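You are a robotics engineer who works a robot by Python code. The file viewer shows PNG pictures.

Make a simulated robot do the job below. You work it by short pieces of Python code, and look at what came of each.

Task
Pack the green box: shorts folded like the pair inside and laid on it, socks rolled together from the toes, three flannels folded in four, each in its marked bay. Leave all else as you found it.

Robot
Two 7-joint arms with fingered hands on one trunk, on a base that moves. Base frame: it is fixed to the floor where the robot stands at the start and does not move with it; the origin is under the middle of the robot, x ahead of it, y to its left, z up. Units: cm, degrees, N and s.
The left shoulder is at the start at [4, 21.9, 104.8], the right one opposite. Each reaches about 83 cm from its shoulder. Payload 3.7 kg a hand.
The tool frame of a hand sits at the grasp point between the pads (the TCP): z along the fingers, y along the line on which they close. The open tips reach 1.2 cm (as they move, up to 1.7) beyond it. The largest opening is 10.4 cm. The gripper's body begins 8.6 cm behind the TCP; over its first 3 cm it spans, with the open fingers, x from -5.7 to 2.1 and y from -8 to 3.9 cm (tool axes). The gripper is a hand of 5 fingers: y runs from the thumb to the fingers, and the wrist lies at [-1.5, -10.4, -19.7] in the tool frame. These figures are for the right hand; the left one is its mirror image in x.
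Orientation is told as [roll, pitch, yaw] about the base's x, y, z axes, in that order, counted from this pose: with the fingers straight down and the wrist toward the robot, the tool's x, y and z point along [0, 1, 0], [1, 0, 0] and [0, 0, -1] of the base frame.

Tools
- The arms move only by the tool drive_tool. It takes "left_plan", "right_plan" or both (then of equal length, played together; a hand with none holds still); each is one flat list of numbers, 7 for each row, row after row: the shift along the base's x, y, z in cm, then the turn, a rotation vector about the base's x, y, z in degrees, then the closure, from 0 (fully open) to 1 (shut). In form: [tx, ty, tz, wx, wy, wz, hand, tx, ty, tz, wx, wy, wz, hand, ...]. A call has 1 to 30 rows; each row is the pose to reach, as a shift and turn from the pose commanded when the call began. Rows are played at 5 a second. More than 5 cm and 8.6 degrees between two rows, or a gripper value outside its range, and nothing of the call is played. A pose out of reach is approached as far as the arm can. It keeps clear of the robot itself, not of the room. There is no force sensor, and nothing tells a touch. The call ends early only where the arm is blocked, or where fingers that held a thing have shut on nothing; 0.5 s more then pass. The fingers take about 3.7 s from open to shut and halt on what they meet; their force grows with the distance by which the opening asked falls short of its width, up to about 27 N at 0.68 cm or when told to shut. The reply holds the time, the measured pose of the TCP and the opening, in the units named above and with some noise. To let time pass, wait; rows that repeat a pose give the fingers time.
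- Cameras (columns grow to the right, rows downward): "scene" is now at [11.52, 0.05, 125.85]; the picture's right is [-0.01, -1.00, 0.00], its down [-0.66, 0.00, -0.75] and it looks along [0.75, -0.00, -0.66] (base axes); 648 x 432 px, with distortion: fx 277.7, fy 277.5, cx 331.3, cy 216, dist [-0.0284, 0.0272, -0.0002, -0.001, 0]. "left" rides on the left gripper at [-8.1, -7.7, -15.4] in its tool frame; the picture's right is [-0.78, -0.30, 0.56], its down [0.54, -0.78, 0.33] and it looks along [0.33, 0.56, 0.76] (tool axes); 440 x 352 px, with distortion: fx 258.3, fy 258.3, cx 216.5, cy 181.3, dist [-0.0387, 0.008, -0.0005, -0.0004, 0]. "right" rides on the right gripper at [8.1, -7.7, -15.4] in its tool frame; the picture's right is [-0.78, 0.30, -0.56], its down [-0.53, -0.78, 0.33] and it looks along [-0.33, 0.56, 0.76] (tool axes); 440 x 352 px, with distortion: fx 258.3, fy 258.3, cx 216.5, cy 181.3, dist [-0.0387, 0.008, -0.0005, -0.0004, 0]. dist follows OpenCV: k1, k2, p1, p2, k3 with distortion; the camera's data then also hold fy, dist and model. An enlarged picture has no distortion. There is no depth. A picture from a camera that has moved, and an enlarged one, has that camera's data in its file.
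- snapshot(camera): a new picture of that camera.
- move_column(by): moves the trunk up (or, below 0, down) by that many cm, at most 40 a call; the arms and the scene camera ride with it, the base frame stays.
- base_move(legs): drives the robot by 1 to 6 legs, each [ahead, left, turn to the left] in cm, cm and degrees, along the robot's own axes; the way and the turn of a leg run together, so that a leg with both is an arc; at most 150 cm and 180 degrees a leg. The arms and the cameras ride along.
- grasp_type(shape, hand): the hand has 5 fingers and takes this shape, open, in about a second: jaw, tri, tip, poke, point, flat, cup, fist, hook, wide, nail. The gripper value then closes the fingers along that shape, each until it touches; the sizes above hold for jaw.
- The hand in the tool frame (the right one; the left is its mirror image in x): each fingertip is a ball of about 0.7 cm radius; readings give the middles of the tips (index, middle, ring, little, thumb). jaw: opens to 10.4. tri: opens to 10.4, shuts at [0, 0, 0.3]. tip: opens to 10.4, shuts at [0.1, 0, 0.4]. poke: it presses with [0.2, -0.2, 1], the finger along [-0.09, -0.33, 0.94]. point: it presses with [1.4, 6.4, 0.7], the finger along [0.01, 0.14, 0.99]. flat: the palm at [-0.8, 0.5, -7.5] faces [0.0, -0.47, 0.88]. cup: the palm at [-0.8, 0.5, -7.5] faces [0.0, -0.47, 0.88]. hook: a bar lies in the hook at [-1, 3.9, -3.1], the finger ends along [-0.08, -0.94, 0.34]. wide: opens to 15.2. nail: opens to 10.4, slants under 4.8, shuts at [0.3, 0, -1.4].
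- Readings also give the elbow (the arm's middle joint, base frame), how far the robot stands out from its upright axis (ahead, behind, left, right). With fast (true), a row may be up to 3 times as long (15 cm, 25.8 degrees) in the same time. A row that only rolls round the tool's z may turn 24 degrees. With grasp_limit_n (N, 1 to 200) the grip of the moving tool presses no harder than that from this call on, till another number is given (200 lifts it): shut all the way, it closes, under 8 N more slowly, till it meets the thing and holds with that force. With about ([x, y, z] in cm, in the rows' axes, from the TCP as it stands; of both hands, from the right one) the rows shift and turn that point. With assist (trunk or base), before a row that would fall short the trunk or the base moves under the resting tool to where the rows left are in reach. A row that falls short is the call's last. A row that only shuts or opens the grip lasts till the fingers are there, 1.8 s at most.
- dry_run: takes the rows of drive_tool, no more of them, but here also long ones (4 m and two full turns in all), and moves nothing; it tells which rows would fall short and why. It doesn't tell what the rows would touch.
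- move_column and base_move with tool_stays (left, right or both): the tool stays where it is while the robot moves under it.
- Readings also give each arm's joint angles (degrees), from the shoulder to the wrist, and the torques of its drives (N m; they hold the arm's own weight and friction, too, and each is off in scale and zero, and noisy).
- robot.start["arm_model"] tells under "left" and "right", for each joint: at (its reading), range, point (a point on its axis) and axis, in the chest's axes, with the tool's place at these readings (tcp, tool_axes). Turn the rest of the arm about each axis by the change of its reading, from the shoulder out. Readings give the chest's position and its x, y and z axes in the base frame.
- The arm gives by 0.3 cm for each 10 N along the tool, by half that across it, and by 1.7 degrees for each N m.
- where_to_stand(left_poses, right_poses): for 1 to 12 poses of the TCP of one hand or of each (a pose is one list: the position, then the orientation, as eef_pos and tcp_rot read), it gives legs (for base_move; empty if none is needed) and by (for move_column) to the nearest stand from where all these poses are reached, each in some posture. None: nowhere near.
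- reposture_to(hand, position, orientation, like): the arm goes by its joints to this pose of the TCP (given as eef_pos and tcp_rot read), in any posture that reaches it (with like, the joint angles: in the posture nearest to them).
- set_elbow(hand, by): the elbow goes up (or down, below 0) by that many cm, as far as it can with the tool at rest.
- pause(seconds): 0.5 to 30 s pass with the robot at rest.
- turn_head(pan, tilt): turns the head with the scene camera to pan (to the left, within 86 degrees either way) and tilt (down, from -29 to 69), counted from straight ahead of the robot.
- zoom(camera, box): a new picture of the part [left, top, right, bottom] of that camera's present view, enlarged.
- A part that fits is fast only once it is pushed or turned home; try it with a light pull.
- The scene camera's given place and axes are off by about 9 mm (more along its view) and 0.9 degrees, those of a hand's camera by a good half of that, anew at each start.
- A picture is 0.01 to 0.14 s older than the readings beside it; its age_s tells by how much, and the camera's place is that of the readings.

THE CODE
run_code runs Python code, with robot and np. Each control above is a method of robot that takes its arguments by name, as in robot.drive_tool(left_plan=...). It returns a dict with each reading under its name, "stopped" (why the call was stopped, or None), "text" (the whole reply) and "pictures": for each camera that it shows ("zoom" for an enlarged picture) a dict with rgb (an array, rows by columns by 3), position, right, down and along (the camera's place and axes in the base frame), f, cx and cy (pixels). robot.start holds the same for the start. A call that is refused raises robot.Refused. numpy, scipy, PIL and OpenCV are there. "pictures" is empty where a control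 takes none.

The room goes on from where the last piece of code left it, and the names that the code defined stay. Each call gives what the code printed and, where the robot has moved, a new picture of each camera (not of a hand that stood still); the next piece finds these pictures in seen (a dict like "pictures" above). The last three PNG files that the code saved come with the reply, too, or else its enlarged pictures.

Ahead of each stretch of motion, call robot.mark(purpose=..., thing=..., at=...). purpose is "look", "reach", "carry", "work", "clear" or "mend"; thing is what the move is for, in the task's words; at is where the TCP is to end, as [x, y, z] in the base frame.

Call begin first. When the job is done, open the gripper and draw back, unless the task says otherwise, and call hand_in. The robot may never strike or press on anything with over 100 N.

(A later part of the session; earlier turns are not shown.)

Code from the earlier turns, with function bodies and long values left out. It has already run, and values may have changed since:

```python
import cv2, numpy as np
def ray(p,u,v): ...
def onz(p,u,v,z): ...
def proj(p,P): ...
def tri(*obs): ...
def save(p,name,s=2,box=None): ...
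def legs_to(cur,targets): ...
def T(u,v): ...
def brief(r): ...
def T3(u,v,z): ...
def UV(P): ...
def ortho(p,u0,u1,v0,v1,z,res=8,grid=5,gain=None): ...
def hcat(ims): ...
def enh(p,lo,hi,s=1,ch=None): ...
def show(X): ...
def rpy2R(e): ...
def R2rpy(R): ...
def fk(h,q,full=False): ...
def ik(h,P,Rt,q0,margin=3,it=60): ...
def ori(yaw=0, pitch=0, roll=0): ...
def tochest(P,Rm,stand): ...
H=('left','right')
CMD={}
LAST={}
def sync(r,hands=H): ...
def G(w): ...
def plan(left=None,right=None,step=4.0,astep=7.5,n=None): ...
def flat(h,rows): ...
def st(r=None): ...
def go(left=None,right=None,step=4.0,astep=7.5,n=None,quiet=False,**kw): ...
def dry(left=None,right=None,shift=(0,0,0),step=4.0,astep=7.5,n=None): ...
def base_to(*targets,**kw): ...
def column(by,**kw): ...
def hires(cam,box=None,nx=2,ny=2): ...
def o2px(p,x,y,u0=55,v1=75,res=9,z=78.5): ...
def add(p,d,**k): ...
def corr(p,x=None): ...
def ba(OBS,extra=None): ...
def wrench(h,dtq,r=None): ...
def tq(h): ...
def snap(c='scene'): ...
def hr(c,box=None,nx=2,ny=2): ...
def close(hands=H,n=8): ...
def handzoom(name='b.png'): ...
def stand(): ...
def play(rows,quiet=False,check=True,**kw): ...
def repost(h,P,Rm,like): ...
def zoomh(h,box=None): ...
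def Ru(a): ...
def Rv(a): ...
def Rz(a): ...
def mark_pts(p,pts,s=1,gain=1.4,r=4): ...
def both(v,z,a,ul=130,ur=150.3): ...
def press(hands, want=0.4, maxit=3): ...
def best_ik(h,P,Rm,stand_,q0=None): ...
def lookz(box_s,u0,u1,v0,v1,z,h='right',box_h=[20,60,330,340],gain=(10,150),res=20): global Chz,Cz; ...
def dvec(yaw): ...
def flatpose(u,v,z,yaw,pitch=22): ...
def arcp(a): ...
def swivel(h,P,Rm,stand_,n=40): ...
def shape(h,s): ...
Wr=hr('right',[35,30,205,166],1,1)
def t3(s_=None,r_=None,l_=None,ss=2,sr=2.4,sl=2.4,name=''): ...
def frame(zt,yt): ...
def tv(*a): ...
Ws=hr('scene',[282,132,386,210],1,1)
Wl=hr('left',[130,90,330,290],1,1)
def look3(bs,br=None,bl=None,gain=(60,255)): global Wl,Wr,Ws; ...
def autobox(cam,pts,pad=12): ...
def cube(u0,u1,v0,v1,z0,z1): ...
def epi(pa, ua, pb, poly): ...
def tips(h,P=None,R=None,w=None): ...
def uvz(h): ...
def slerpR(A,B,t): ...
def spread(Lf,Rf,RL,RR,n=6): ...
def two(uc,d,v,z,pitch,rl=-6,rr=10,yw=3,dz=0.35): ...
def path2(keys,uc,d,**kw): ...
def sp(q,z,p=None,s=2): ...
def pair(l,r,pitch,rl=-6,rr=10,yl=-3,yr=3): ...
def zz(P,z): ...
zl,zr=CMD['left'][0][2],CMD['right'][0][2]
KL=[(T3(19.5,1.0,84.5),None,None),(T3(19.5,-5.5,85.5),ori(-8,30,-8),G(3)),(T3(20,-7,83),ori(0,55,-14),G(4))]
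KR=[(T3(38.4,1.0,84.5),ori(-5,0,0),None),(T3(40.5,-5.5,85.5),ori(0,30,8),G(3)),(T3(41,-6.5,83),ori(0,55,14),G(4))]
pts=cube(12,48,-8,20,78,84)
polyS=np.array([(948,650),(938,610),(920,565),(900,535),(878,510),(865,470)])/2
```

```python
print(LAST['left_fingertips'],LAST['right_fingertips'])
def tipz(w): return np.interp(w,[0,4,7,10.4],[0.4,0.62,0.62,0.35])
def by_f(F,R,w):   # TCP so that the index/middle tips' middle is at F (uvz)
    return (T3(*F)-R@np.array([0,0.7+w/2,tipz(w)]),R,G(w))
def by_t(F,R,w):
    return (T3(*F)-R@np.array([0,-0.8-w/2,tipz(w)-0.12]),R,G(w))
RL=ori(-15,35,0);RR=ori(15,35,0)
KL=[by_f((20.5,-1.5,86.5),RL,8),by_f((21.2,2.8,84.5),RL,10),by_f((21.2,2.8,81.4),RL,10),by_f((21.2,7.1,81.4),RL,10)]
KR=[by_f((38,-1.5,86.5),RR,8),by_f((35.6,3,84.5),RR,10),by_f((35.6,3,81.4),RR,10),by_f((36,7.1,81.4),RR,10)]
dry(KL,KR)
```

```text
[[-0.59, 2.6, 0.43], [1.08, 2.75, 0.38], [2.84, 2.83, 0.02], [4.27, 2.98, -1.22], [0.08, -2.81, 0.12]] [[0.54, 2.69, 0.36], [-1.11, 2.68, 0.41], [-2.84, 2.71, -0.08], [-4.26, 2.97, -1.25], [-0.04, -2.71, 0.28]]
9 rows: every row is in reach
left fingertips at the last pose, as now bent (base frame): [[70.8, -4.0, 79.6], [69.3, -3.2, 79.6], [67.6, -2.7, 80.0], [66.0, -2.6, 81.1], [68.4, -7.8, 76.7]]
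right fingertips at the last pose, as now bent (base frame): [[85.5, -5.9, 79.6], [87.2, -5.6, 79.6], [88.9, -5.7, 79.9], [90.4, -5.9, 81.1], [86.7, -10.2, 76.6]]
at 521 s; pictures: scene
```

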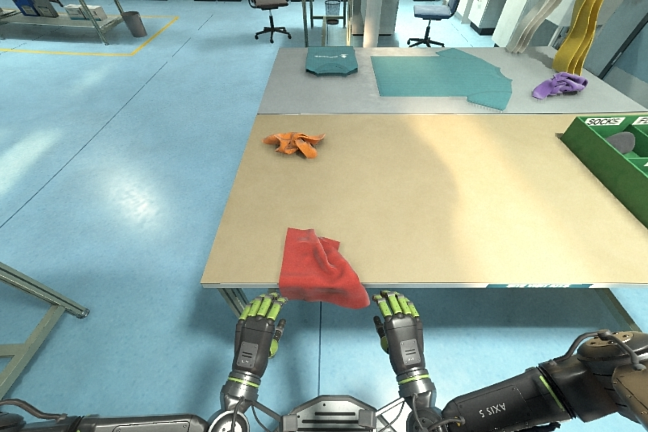

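```python
def tipz(w): return 0.38
KL=[by_f((20.5,-1.5,87),RL,7.5),by_f((21.2,2.8,84.5),RL,10),by_f((21.2,2.8,81.5),RL,10)]
KR=[by_f((38,-1.5,87),RR,7.5),by_f((35.6,3,84.5),RR,10),by_f((35.6,3,81.5),RR,10)]
robot.mark(purpose='mend',thing='red flannel, push it back onto the table',at=list(KR[-1][0]+tv(0.4,4.1,0)))
go(KL,KR,n=[6,5,3])
press(H,0.2)
def ftips(h):
    W=np.array(LAST[h+'_eef_pos'])+np.array(LAST[h+'_fingertips'])@rpy2R(LAST[h+'_tcp_rot']).T
    return np.round([np.r_[UV(x),x[2]] for x in W],2)
print(ftips('left'),ftips('right'))
look3(autobox('scene',pts,6),[40,120,340,352],[100,120,400,352],gain=(10,230))
```

```text
t=524.2 stop=None base=[ 32.12 -40.79] hd=0.2 zc=123.3
 left uvz=[20.01 -1.96 78.56] err=[ 0.08 -0.04  0.02] a=0.0 w=9.98 q=[ 23  47 -88 110 -56 -58 107] tq=[ 7.04  3.51  3.21  4.   -0.65 -0.17 -0.04] el=[-12 -28 102]
 right uvz=[36.82 -1.69 78.61] err=[-0.05  0.03  0.07] a=0.1 w=9.59 q=[  43   32 -113  107  -44  -76  112] tq=[ 9.84  1.98  2.47  2.57 -0.64 -0.19  0.05] el=[ 69 -18 102]
press {'left': (78.33, np.float64(0.24)), 'right': (78.37, np.float64(0.28))}
[[21.78  2.76 81.41]
 [20.21  3.15 81.43]
 [18.52  3.43 81.62]
 [16.77  2.6  83.01]
 [18.77 -6.32 74.88]] [[35.03  2.83 81.66]
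 [36.62  3.4  81.63]
 [38.33  3.52 81.78]
 [40.02  2.75 83.05]
 [38.01 -6.21 74.8 ]]
at 526 s; pictures: scene, right, left, a.png, b.png, c.png
```

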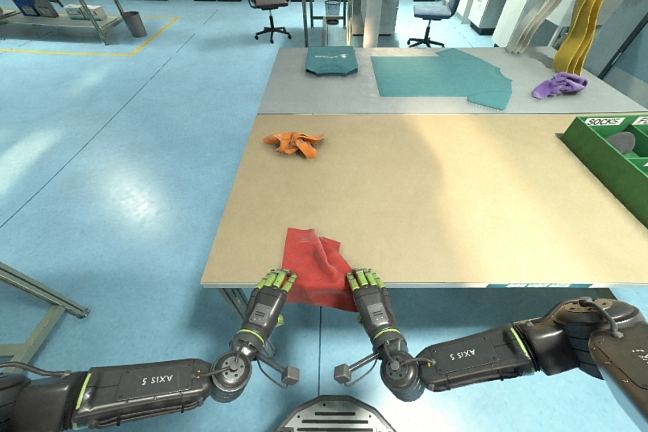

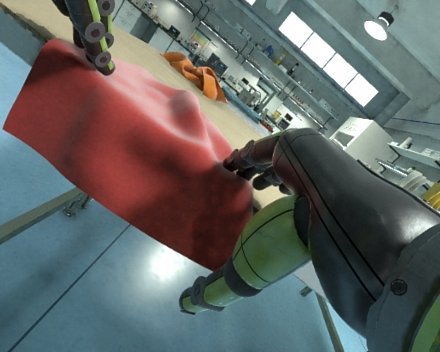

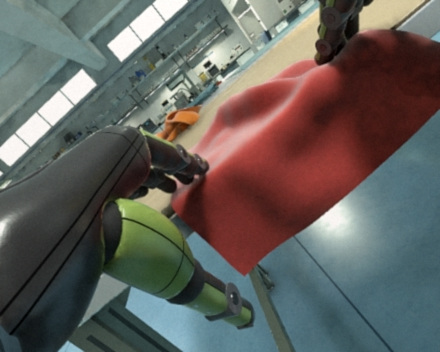

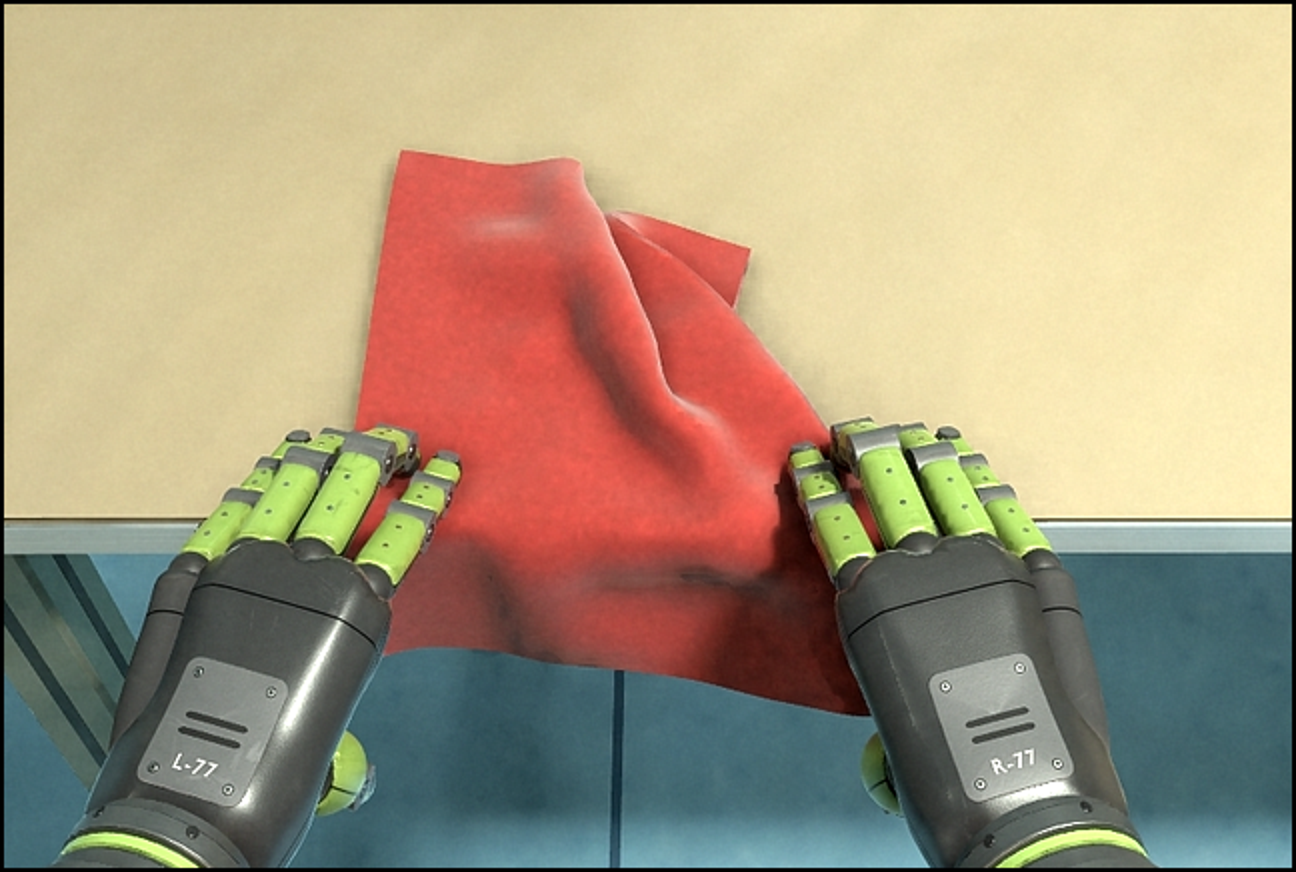

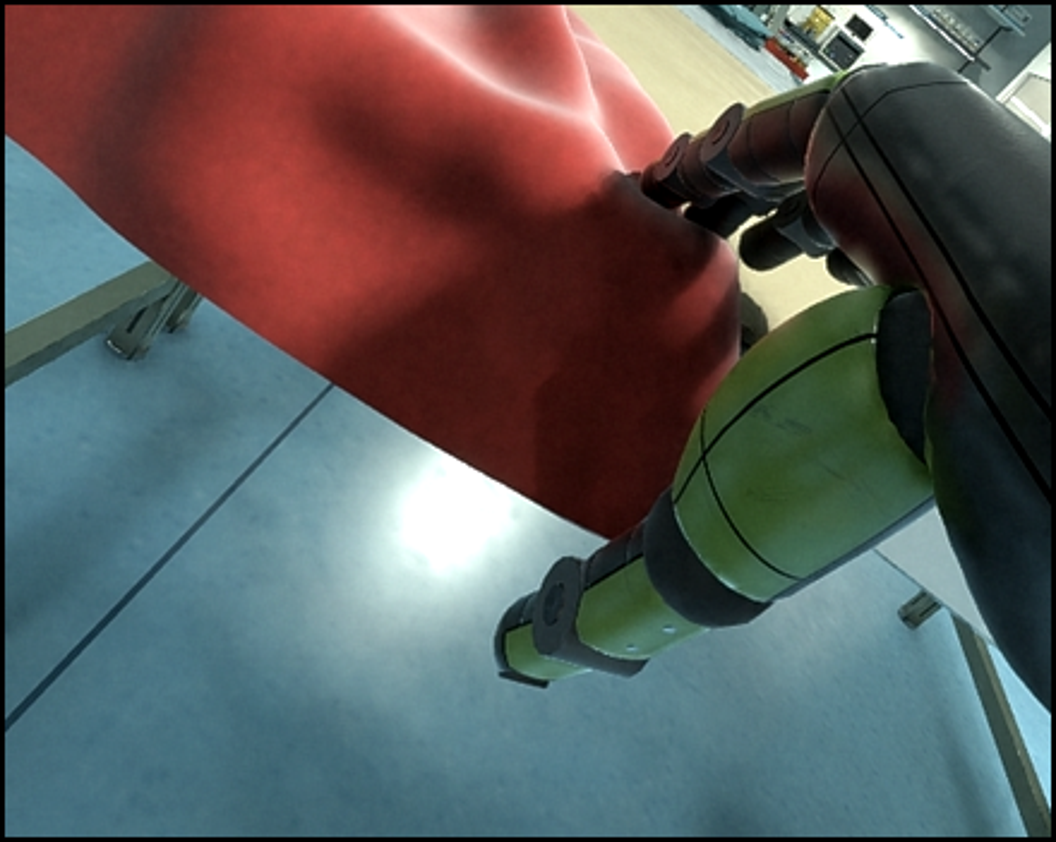

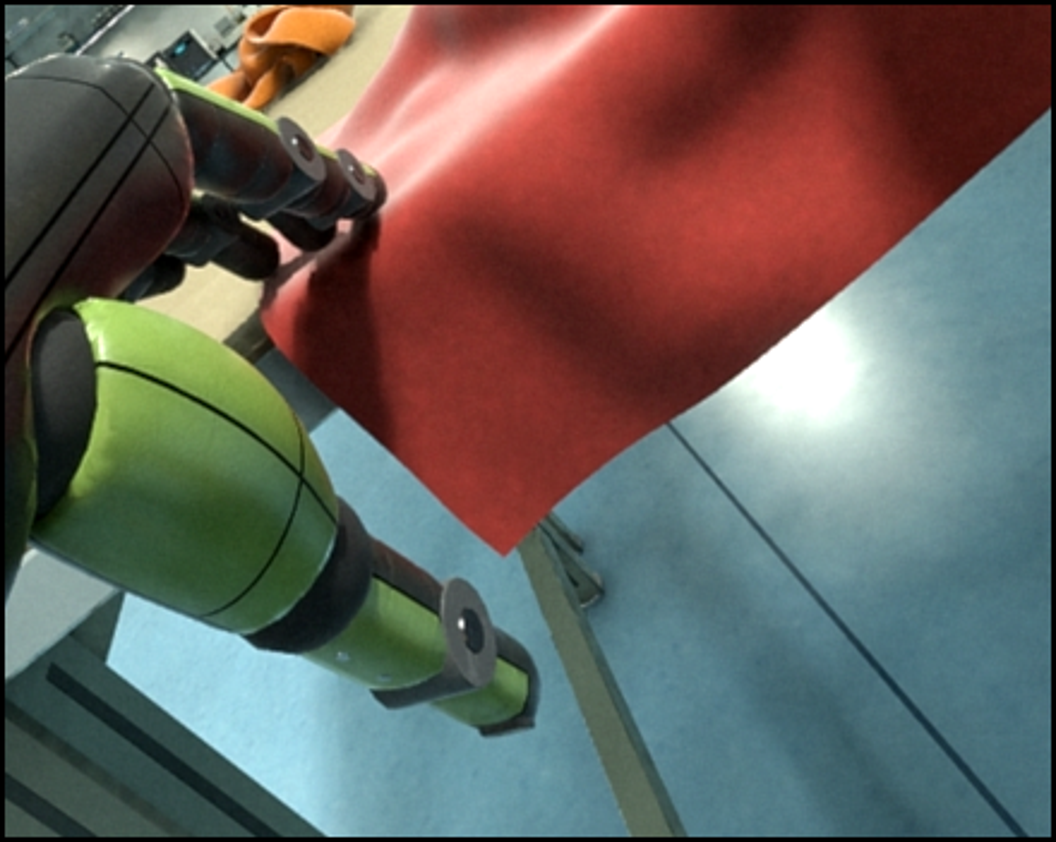

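```python
go([(CMD['left'][0]+tv(0,4.2,0),None,None)],[(CMD['right'][0]+tv(0.3,4.0,0),None,None)],n=[6])
print(ftips('left'),ftips('right'))
look3(autobox('scene',pts,6),[0,60,360,352],[80,60,440,352],gain=(10,230))
```

```text
t=527.6 stop=None base=[ 32.12 -40.79] hd=0.2 zc=123.3
 left uvz=[20.06  2.15 78.37] err=[ 0.13 -0.13  0.28] a=0.5 w=10.02 q=[ 27  45 -86 105 -53 -53 108] tq=[ 8.03  3.37  3.27  3.38 -0.02 -0.24 -0.14] el=[-11 -26 102]
 right uvz=[36.98  2.15 78.62] err=[-0.18 -0.12  0.53] a=1.2 w=9.36 q=[  46   31 -111  102  -43  -71  114] tq=[ 7.87  2.63  1.08  0.18  1.57  0.13 -0.11] el=[ 69 -17 103]
[[21.88  6.8  81.47]
 [20.2   7.25 81.44]
 [18.61  7.48 81.68]
 [16.86  6.66 83.06]
 [18.84 -2.25 74.9 ]] [[35.21  6.37 81.39]
 [36.85  7.11 81.59]
 [38.49  7.37 82.08]
 [40.19  6.59 83.33]
 [38.17 -2.29 75.  ]]
at 530 s; pictures: scene, right, left, a.png, b.png, c.png
```

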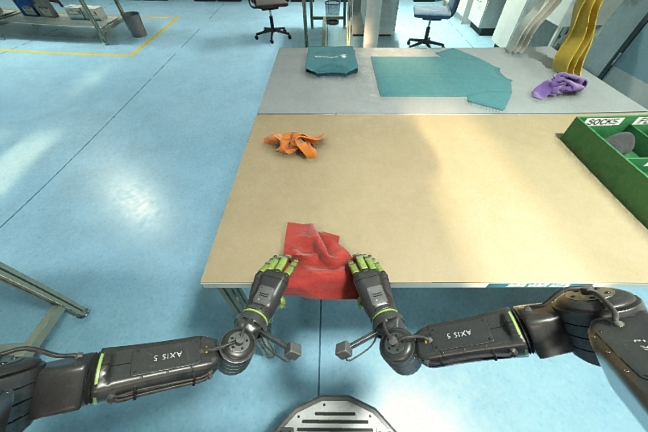

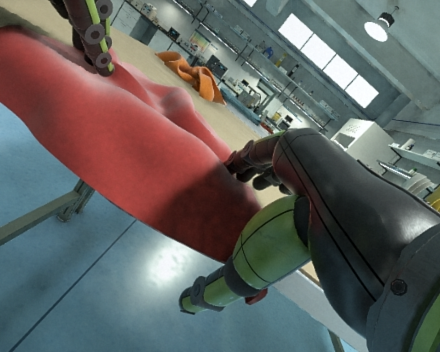

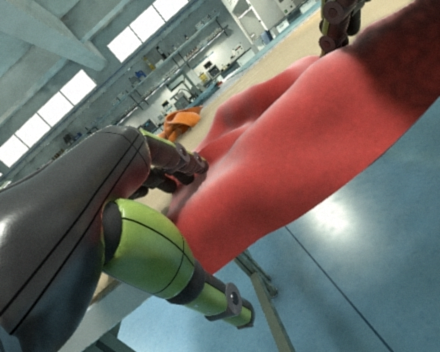

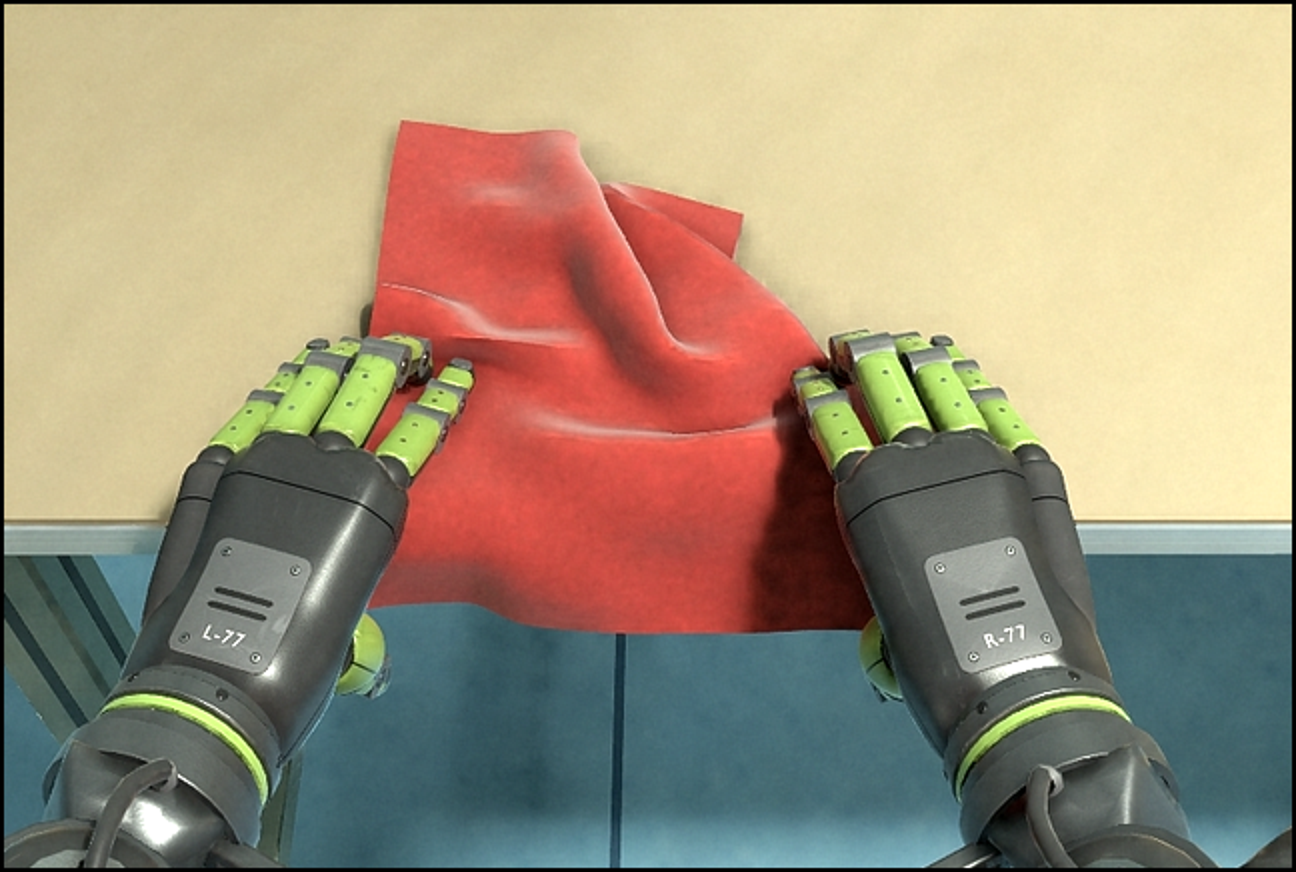

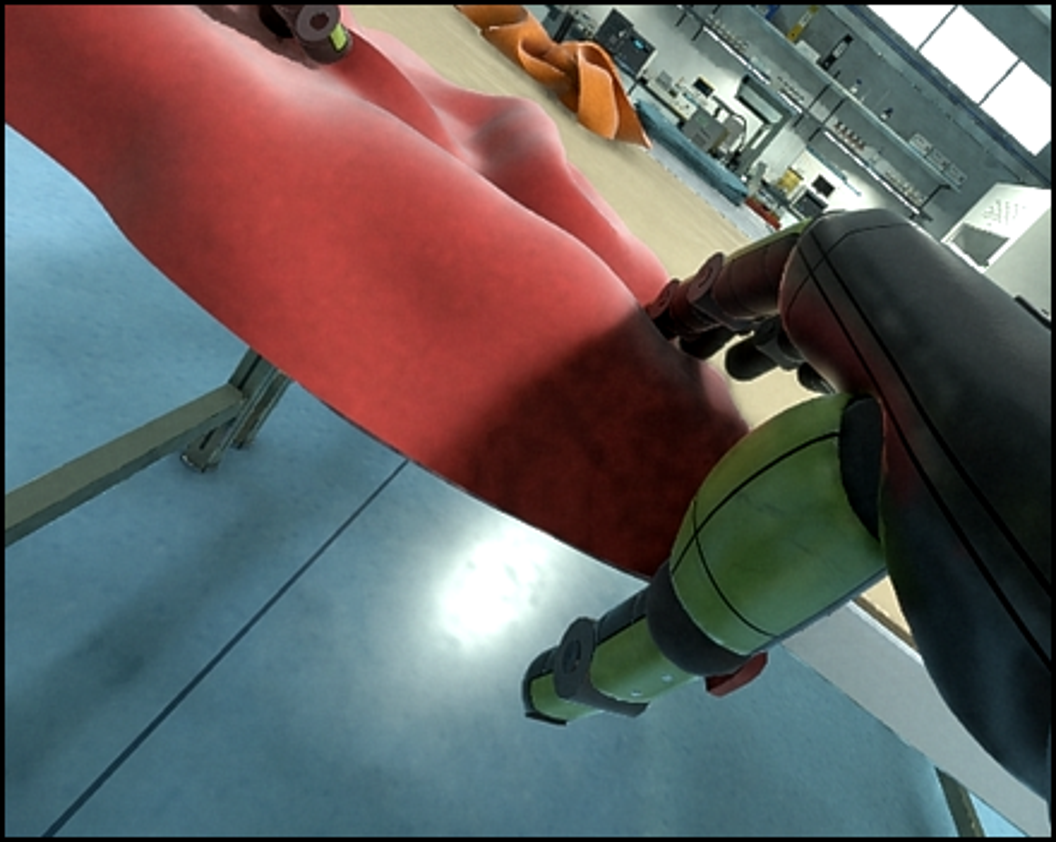

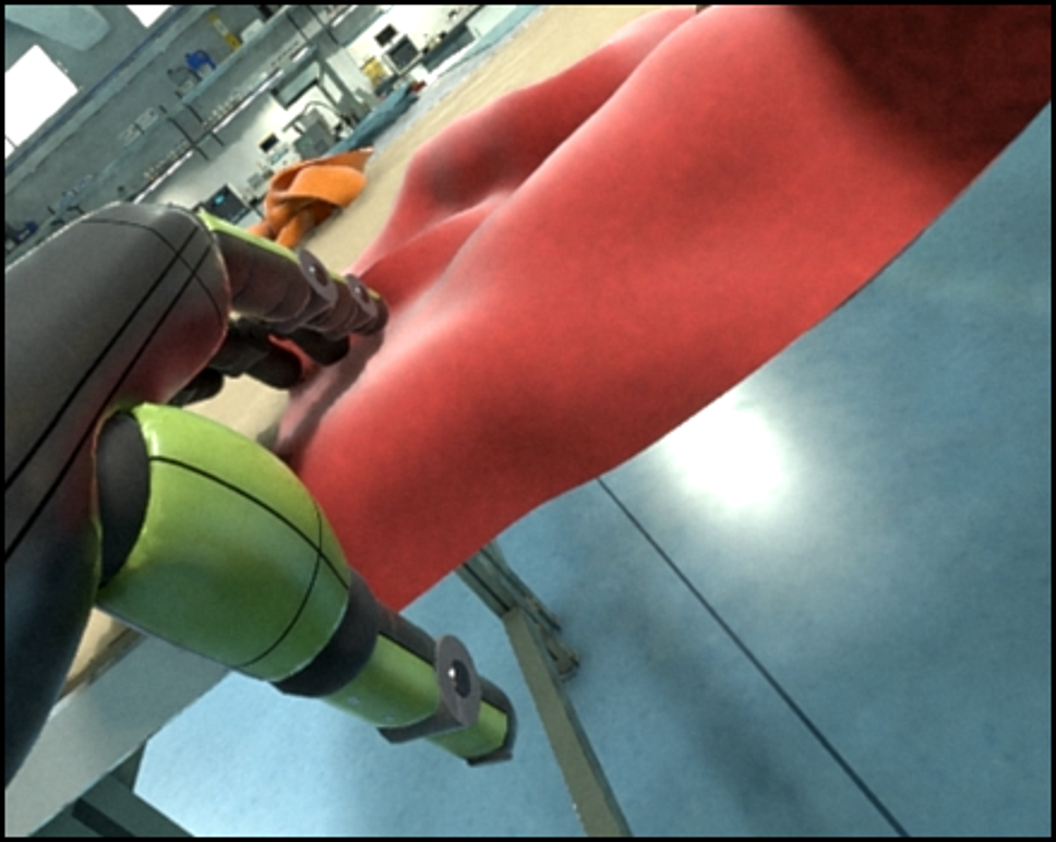

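```python
polyS=np.array([(368,609),(420,602),(470,602),(500,614),(530,625),(600,632),(700,633),(780,630),(866,629)])/2
print('L')
for q in [(402,611),(470,558),(540,505),(650,445),(800,335),(950,205)]: epi(Wl,np.array(q)/2.4,Ws,polyS)
print('R')
for q in [(20,133),(110,215),(250,345),(400,455),(520,520),(645,578)]: epi(Wr,np.array(q)/2.4,Ws,polyS)
def ray_v(p,q,s,v):
    a=onz(p,q[0]/s,q[1]/s,70.);o=np.array(p['position']);A=np.r_[UV(a),a[2]];O=np.r_[UV(o),o[2]];t=(v-O[1])/(A[1]-O[1]);return np.round(O+t*(A-O),2)
for v in(-2.5,-1.5,-0.5): print(v,ray_v(Wr,(712,692),2.4,v),ray_v(Wr,(765,660),2.4,v))
print('table edge',ray_v(Wr,(880,612),2.4,1.5),ray_v(Wr,(800,655),2.4,1.5),ray_v(Wl,(100,660),2.4,1.2),ray_v(Wl,(200,690),2.4,1.2))
```

```text
L
[19.   -1.01 77.82] 0.04
[20.8  -0.6  77.56] 0.0
[22.78 -0.54 77.49] 0.0
[25.41 -1.55 77.66] 0.01
[29.02 -1.82 77.73] 0.0
[32.57 -1.94 78.07] 0.0
R
[21.57 -0.56 77.52] 0.0
[24.5  -1.32 77.76] 0.0
[28.46 -1.77 77.64] 0.01
[32.28 -1.82 77.77] 0.01
[35.11 -1.99 78.41] 0.01
[37.68 -2.41 79.4 ] 0.07
-2.5 [40.5  -2.5  78.28] [40.75 -2.5  79.64]
-1.5 [41.08 -1.5  77.61] [41.35 -1.5  79.08]
-0.5 [41.65 -0.5  76.95] [41.94 -0.5  78.53]
table edge [44.25  1.5  80.57] [43.69  1.5  78.18] [11.74  1.2  80.59] [12.81  1.2  78.22]
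at 530 s; pictures: none, as the robot has not moved
```

```python
RL2=ori(0,62,-14);RR2=ori(0,62,14)
KL=[by_t((19.6,0.4,75.5),ori(-14,43,0),7.3),by_t((20.3,0.7,76.0),slerpR(ori(-14,43,0),RL2,0.8),6.8),by_t((20.7,0.1,77.4),RL2,5.4),by_t((20.8,-0.8,79.0),RL2,4.2),by_t((20.8,-0.2,79.8),RL2,3.0)]
KR=[by_t((37.7,0.4,75.5),ori(14,43,0),7.3),by_t((38.0,0.8,76.0),slerpR(ori(14,43,0),RR2,0.8),6.8),by_t((38.2,0.2,77.4),RR2,5.4),by_t((38.3,-0.4,79.0),RR2,4.2),by_t((38.3,0.1,79.8),RR2,3.0)]
dry(KL,KR)
robot.mark(purpose='reach',thing='red flannel, overhanging corners',at=list(KR[-1][0]))
go(KL,KR,n=[6,4,3,3,3])
print(ftips('left'),ftips('right'))
look3(autobox('scene',pts,6),[0,60,360,352],[80,60,440,352],gain=(10,230))
```

```text
8 rows: every row is in reach
left fingertips at the last pose, as now bent (base frame): [[70.9, -5.0, 86.9], [69.4, -4.4, 86.7], [67.7, -4.0, 86.7], [65.6, -5.1, 87.2], [69.6, -10.2, 76.8]]
right fingertips at the last pose, as now bent (base frame): [[87.0, -6.9, 86.5], [88.7, -6.7, 86.6], [90.4, -6.8, 86.7], [92.1, -8.4, 87.2], [86.9, -12.3, 76.7]]
t=536.3 stop=None base=[ 32.12 -40.79] hd=0.2 zc=123.4
 left uvz=[20.78  0.69 81.92] err=[ 0.05  0.03 -0.03] a=0.3 w=2.73 q=[ 18  38 -86  93 -89 -73 135] tq=[ 7.94  2.85  3.21  4.58 -0.93 -0.75  0.  ] el=[ -8 -29  99]
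 right uvz=[38.36  1.03 81.89] err=[-0.    0.07 -0.06] a=0.1 w=2.73 q=[  37   28 -112   90  -73  -89  133] tq=[10.58  1.45  2.7   2.95 -1.2  -0.62  0.  ] el=[ 68 -20 100]
[[21.46  1.63 83.35]
 [19.8   2.26 83.61]
 [18.15  2.19 83.3 ]
 [16.29  1.6  83.85]
 [20.85  0.23 80.83]] [[37.74  2.26 83.65]
 [39.34  2.67 83.68]
 [41.04  2.67 83.43]
 [42.81  2.03 84.14]
 [38.31  0.39 79.93]]
at 537 s; pictures: scene, right, left, a.png, b.png, c.png
```

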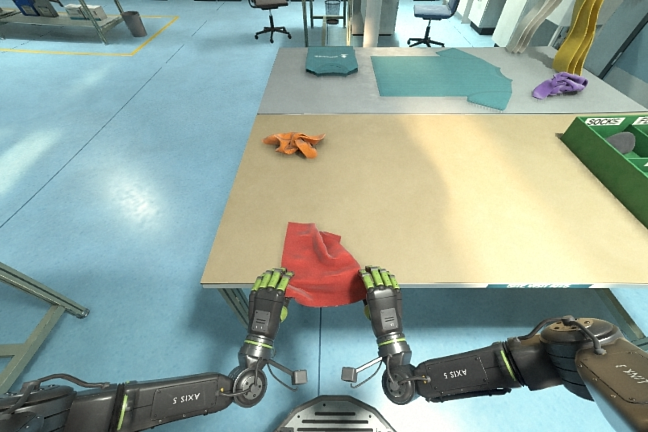

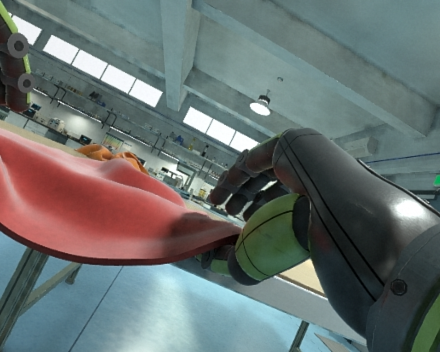

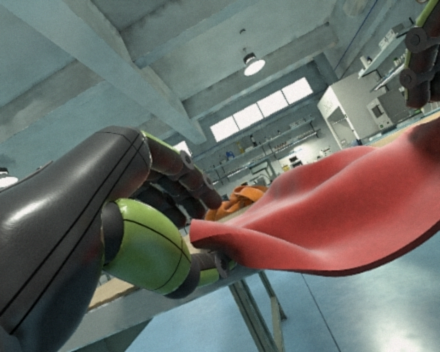

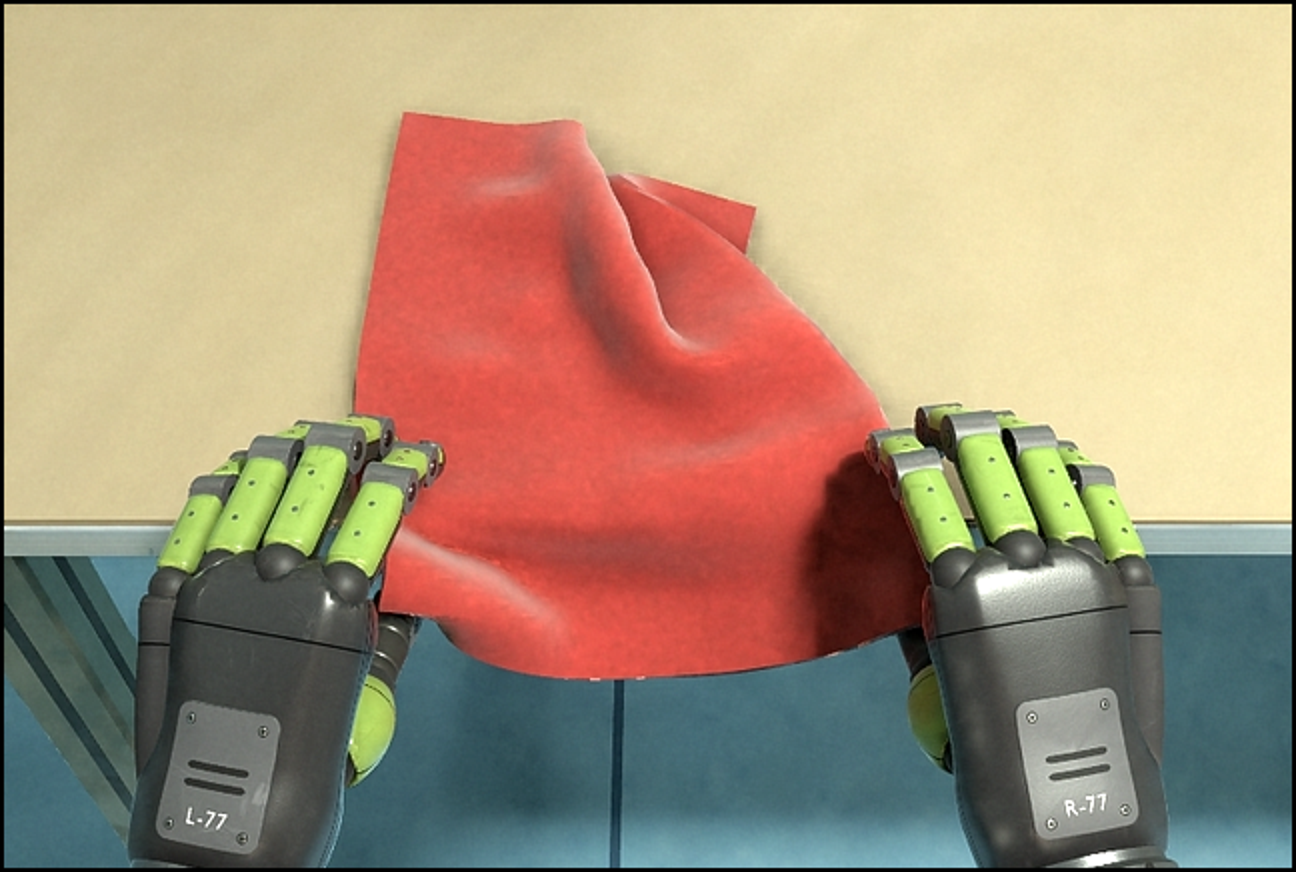

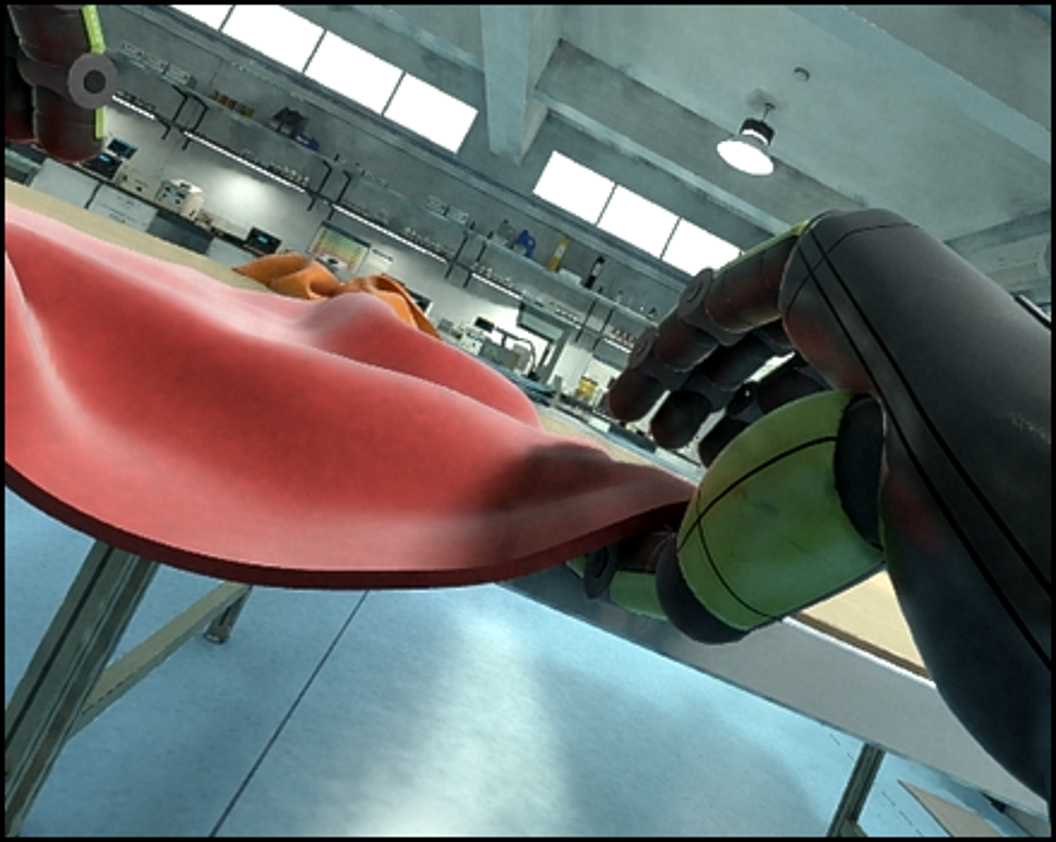

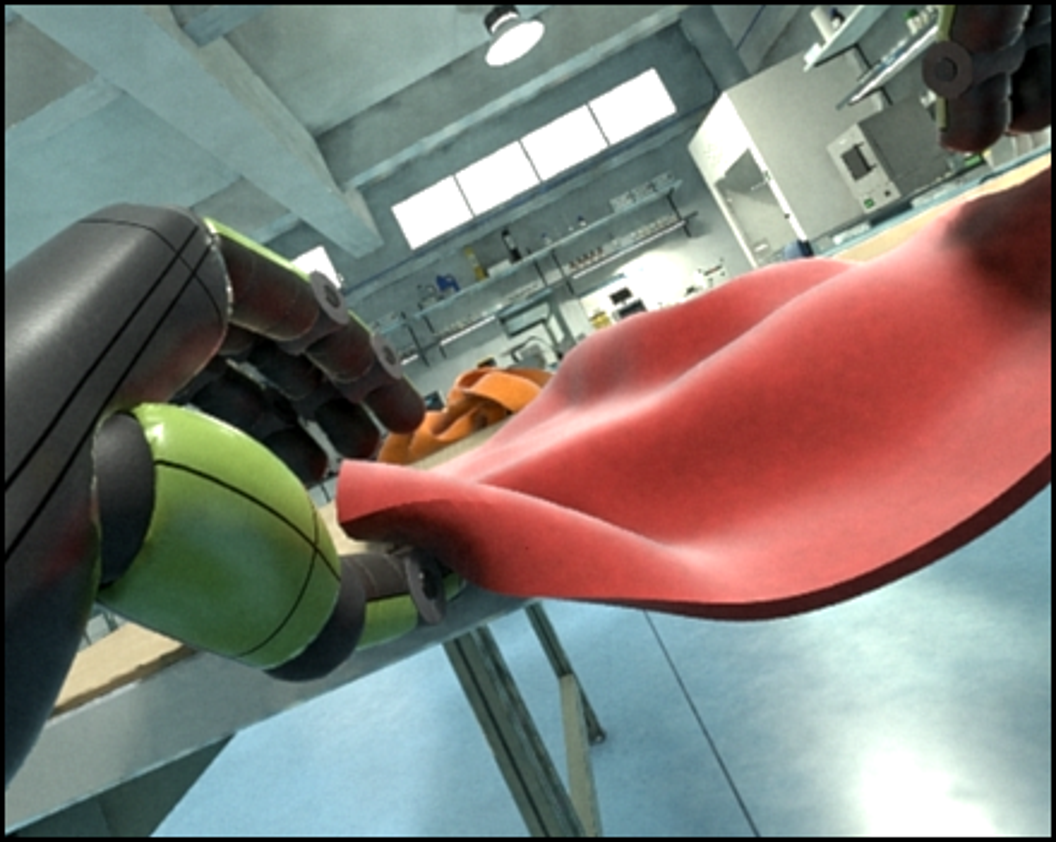

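```python
t3((381,610),None,(338,518),name='P1')
polyS=np.array([(381,610),(415,612),(440,630),(470,655),(520,672),(600,680),(700,675),(800,660),(860,645),(900,630),(925,622)])/2
for q in [(400,505),(480,585),(700,612),(950,535)]: epi(Wl,np.array(q)/2.4,Ws,polyS)
for q in [(300,578),(480,575),(600,535),(680,507)]: epi(Wr,np.array(q)/2.4,Ws,polyS)
print(sp((357,400),81),sp((385,560),81.8),sp((885,425),81.5))
```

```text
P1 [20.3  -3.06 82.33] [0.15, 0.15]
[21.46 -2.94 82.03] 0.0
[22.22 -2.64 79.82] 0.0
[25.95 -3.5  77.98] 0.01
[30.5  -3.36 77.54] 0.01
[32.68 -3.26 77.86] 0.01
[35.77 -3.27 79.25] 0.0
[37.61 -3.43 80.95] 0.0
[38.88 -3.43 82.14] 0.0
[18.29  6.11] [20.27 -0.89] [38.53  4.83]
at 537 s; pictures: none, as the robot has not moved
```

```python
KL=[by_t((20.0,0.0,77.8),RL2,5.0),by_t((19.6,-0.6,75.3),RL2,7.6),by_t((21.8,-0.6,75.0),RL2,7.8)]
a=by_t((38.3,-0.2,80.2),RR2,0.5)
KR=[(a[0],a[1],1.0),None,None]
go(KL,KR,n=[5,5,2])
print(ftips('left'))
look3(autobox('scene',pts,6),[0,60,360,352],[80,60,440,352],gain=(10,230))
```

```text
t=539.5 stop=None base=[ 32.12 -40.79] hd=0.2 zc=123.3
 left uvz=[21.84  1.35 79.29] err=[ 0.1  -0.04  0.02] a=0.3 w=7.96 q=[ 19  34 -88  85 -90 -74 138] tq=[ 7.34  2.46  3.32  4.63 -0.85 -0.78 -0.09] el=[ -6 -28  97]
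 right uvz=[38.26  0.13 81.33] err=[-0.1   0.06  0.08] a=0.2 w=0.00 q=[  36   28 -113   90  -74  -90  133] tq=[ 8.34  2.8   1.9   2.06 -0.17 -0.28 -0.07] el=[ 67 -21  99]
[[22.48  3.7  83.22]
 [20.81  4.05 83.04]
 [19.16  4.15 83.03]
 [17.32  3.28 83.68]
 [21.95 -0.7  74.99]]
at 540 s; pictures: scene, right, left, a.png, b.png, c.png
```

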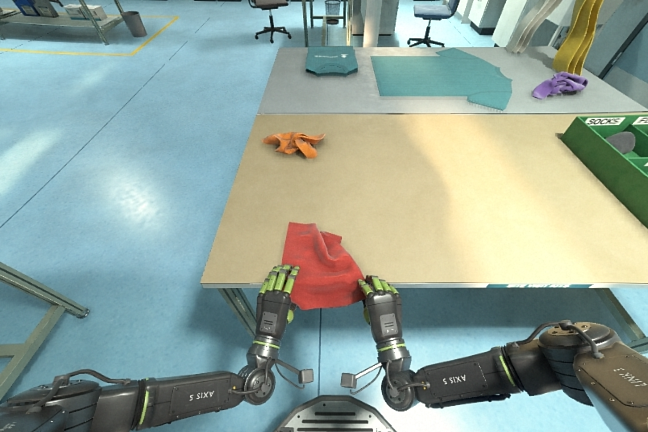

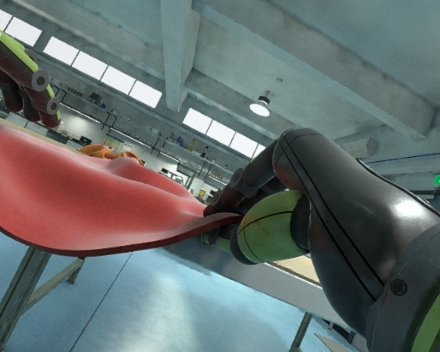

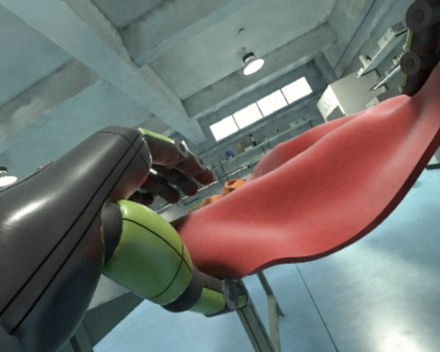

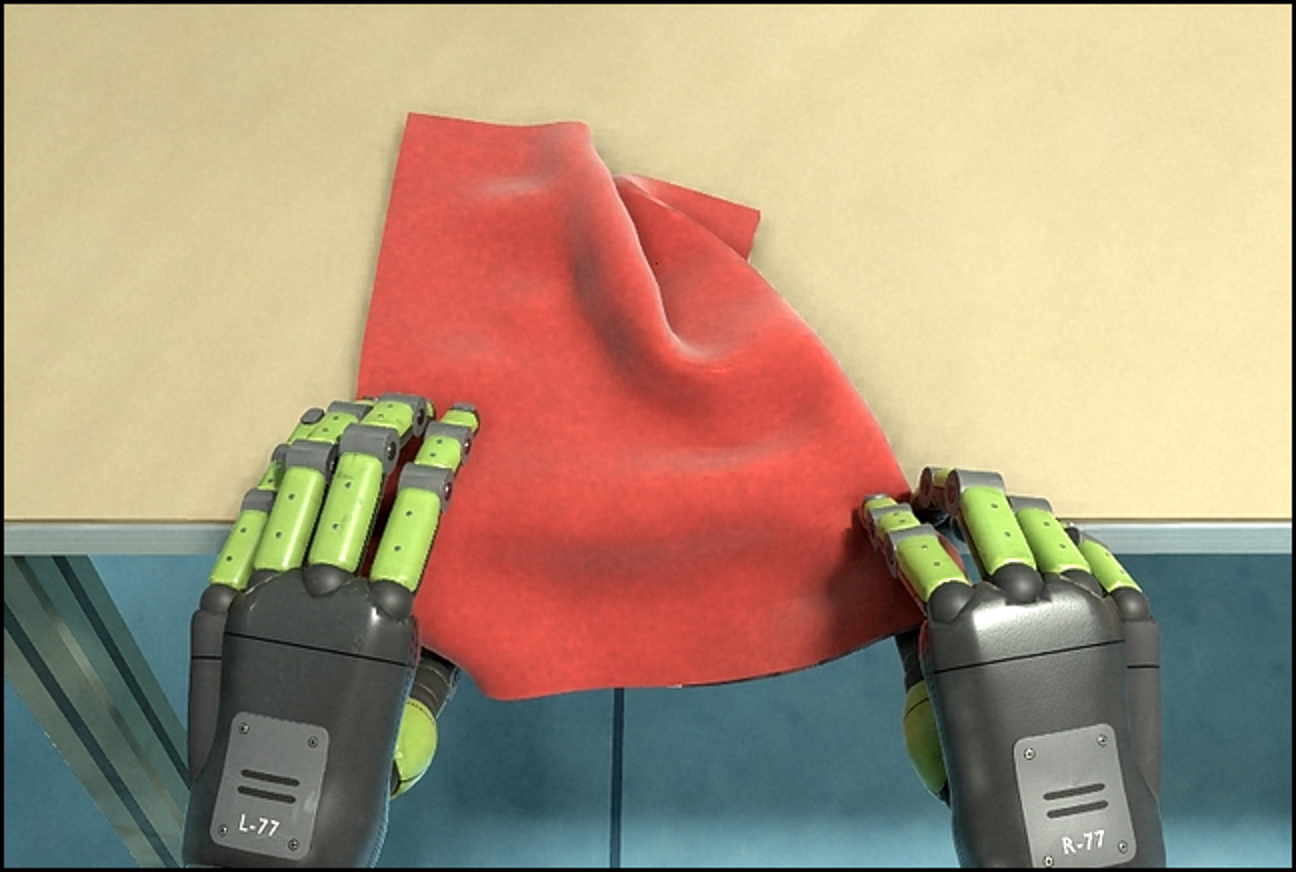

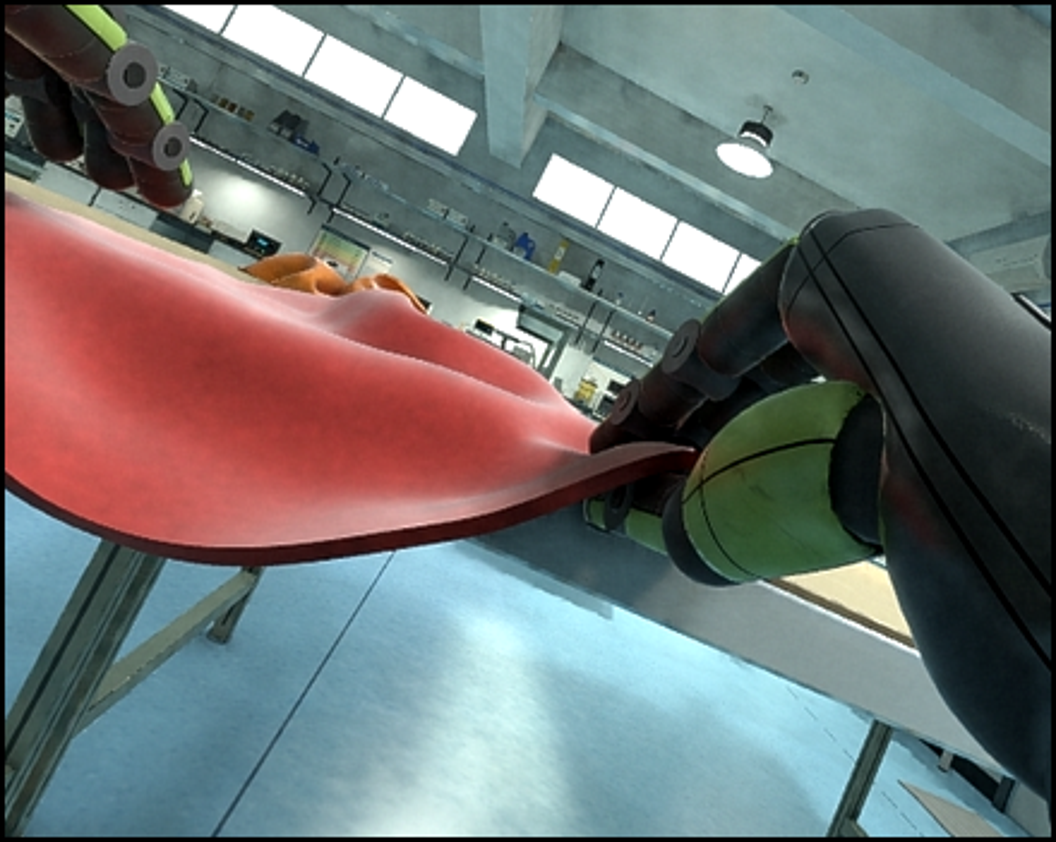

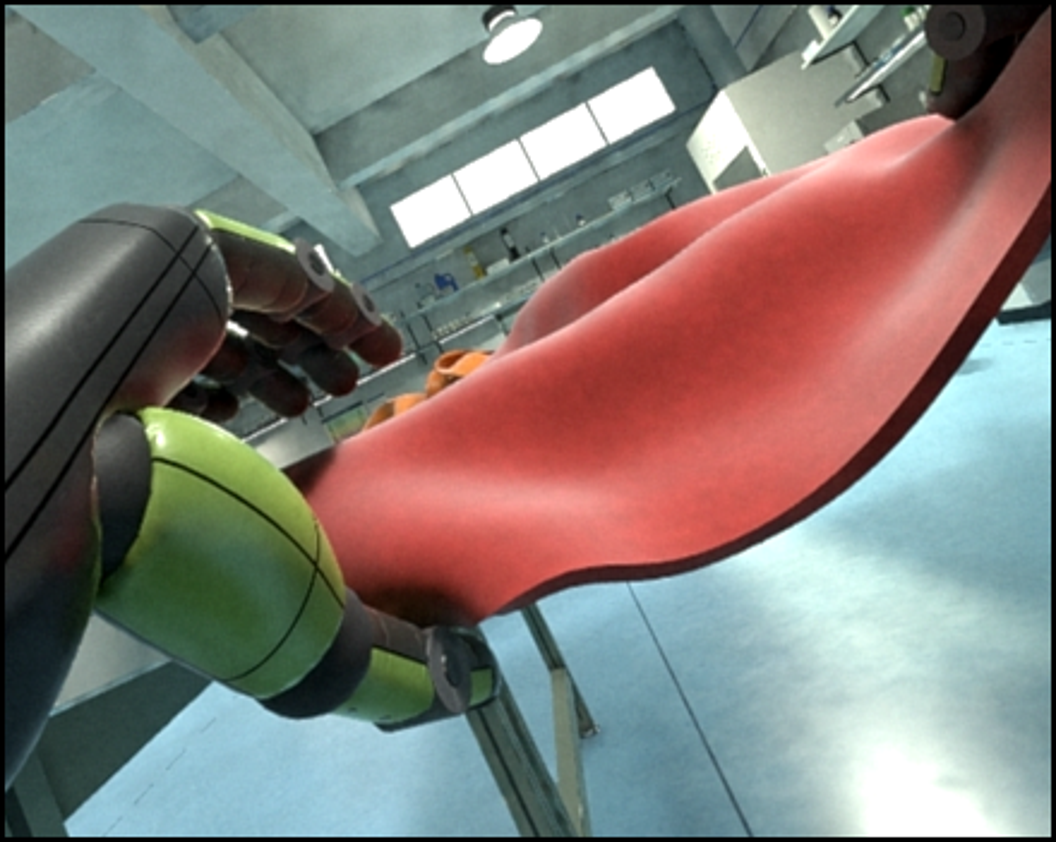

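```python
A=hr('scene',autobox('scene',cube(16,27,-5,5,76,84),3),1,1);Bq=hr('scene',autobox('scene',cube(34,45,-5,5,78,84),3),1,1)
enh(A,0,200,1.6).save('a.png');enh(Bq,0,200,1.6).save('b.png')
Cq=hr('right',[0,130,120,260],1,1);enh(Cq,0,220,2).save('c.png')
print(ftips('right'))
```

```text
[[37.58  0.77 81.81]
 [39.4   1.14 81.53]
 [40.96  0.8  80.94]
 [42.68  0.13 81.53]
 [38.17  0.06 80.31]]
at 540 s; pictures: a.png, b.png, c.png
```

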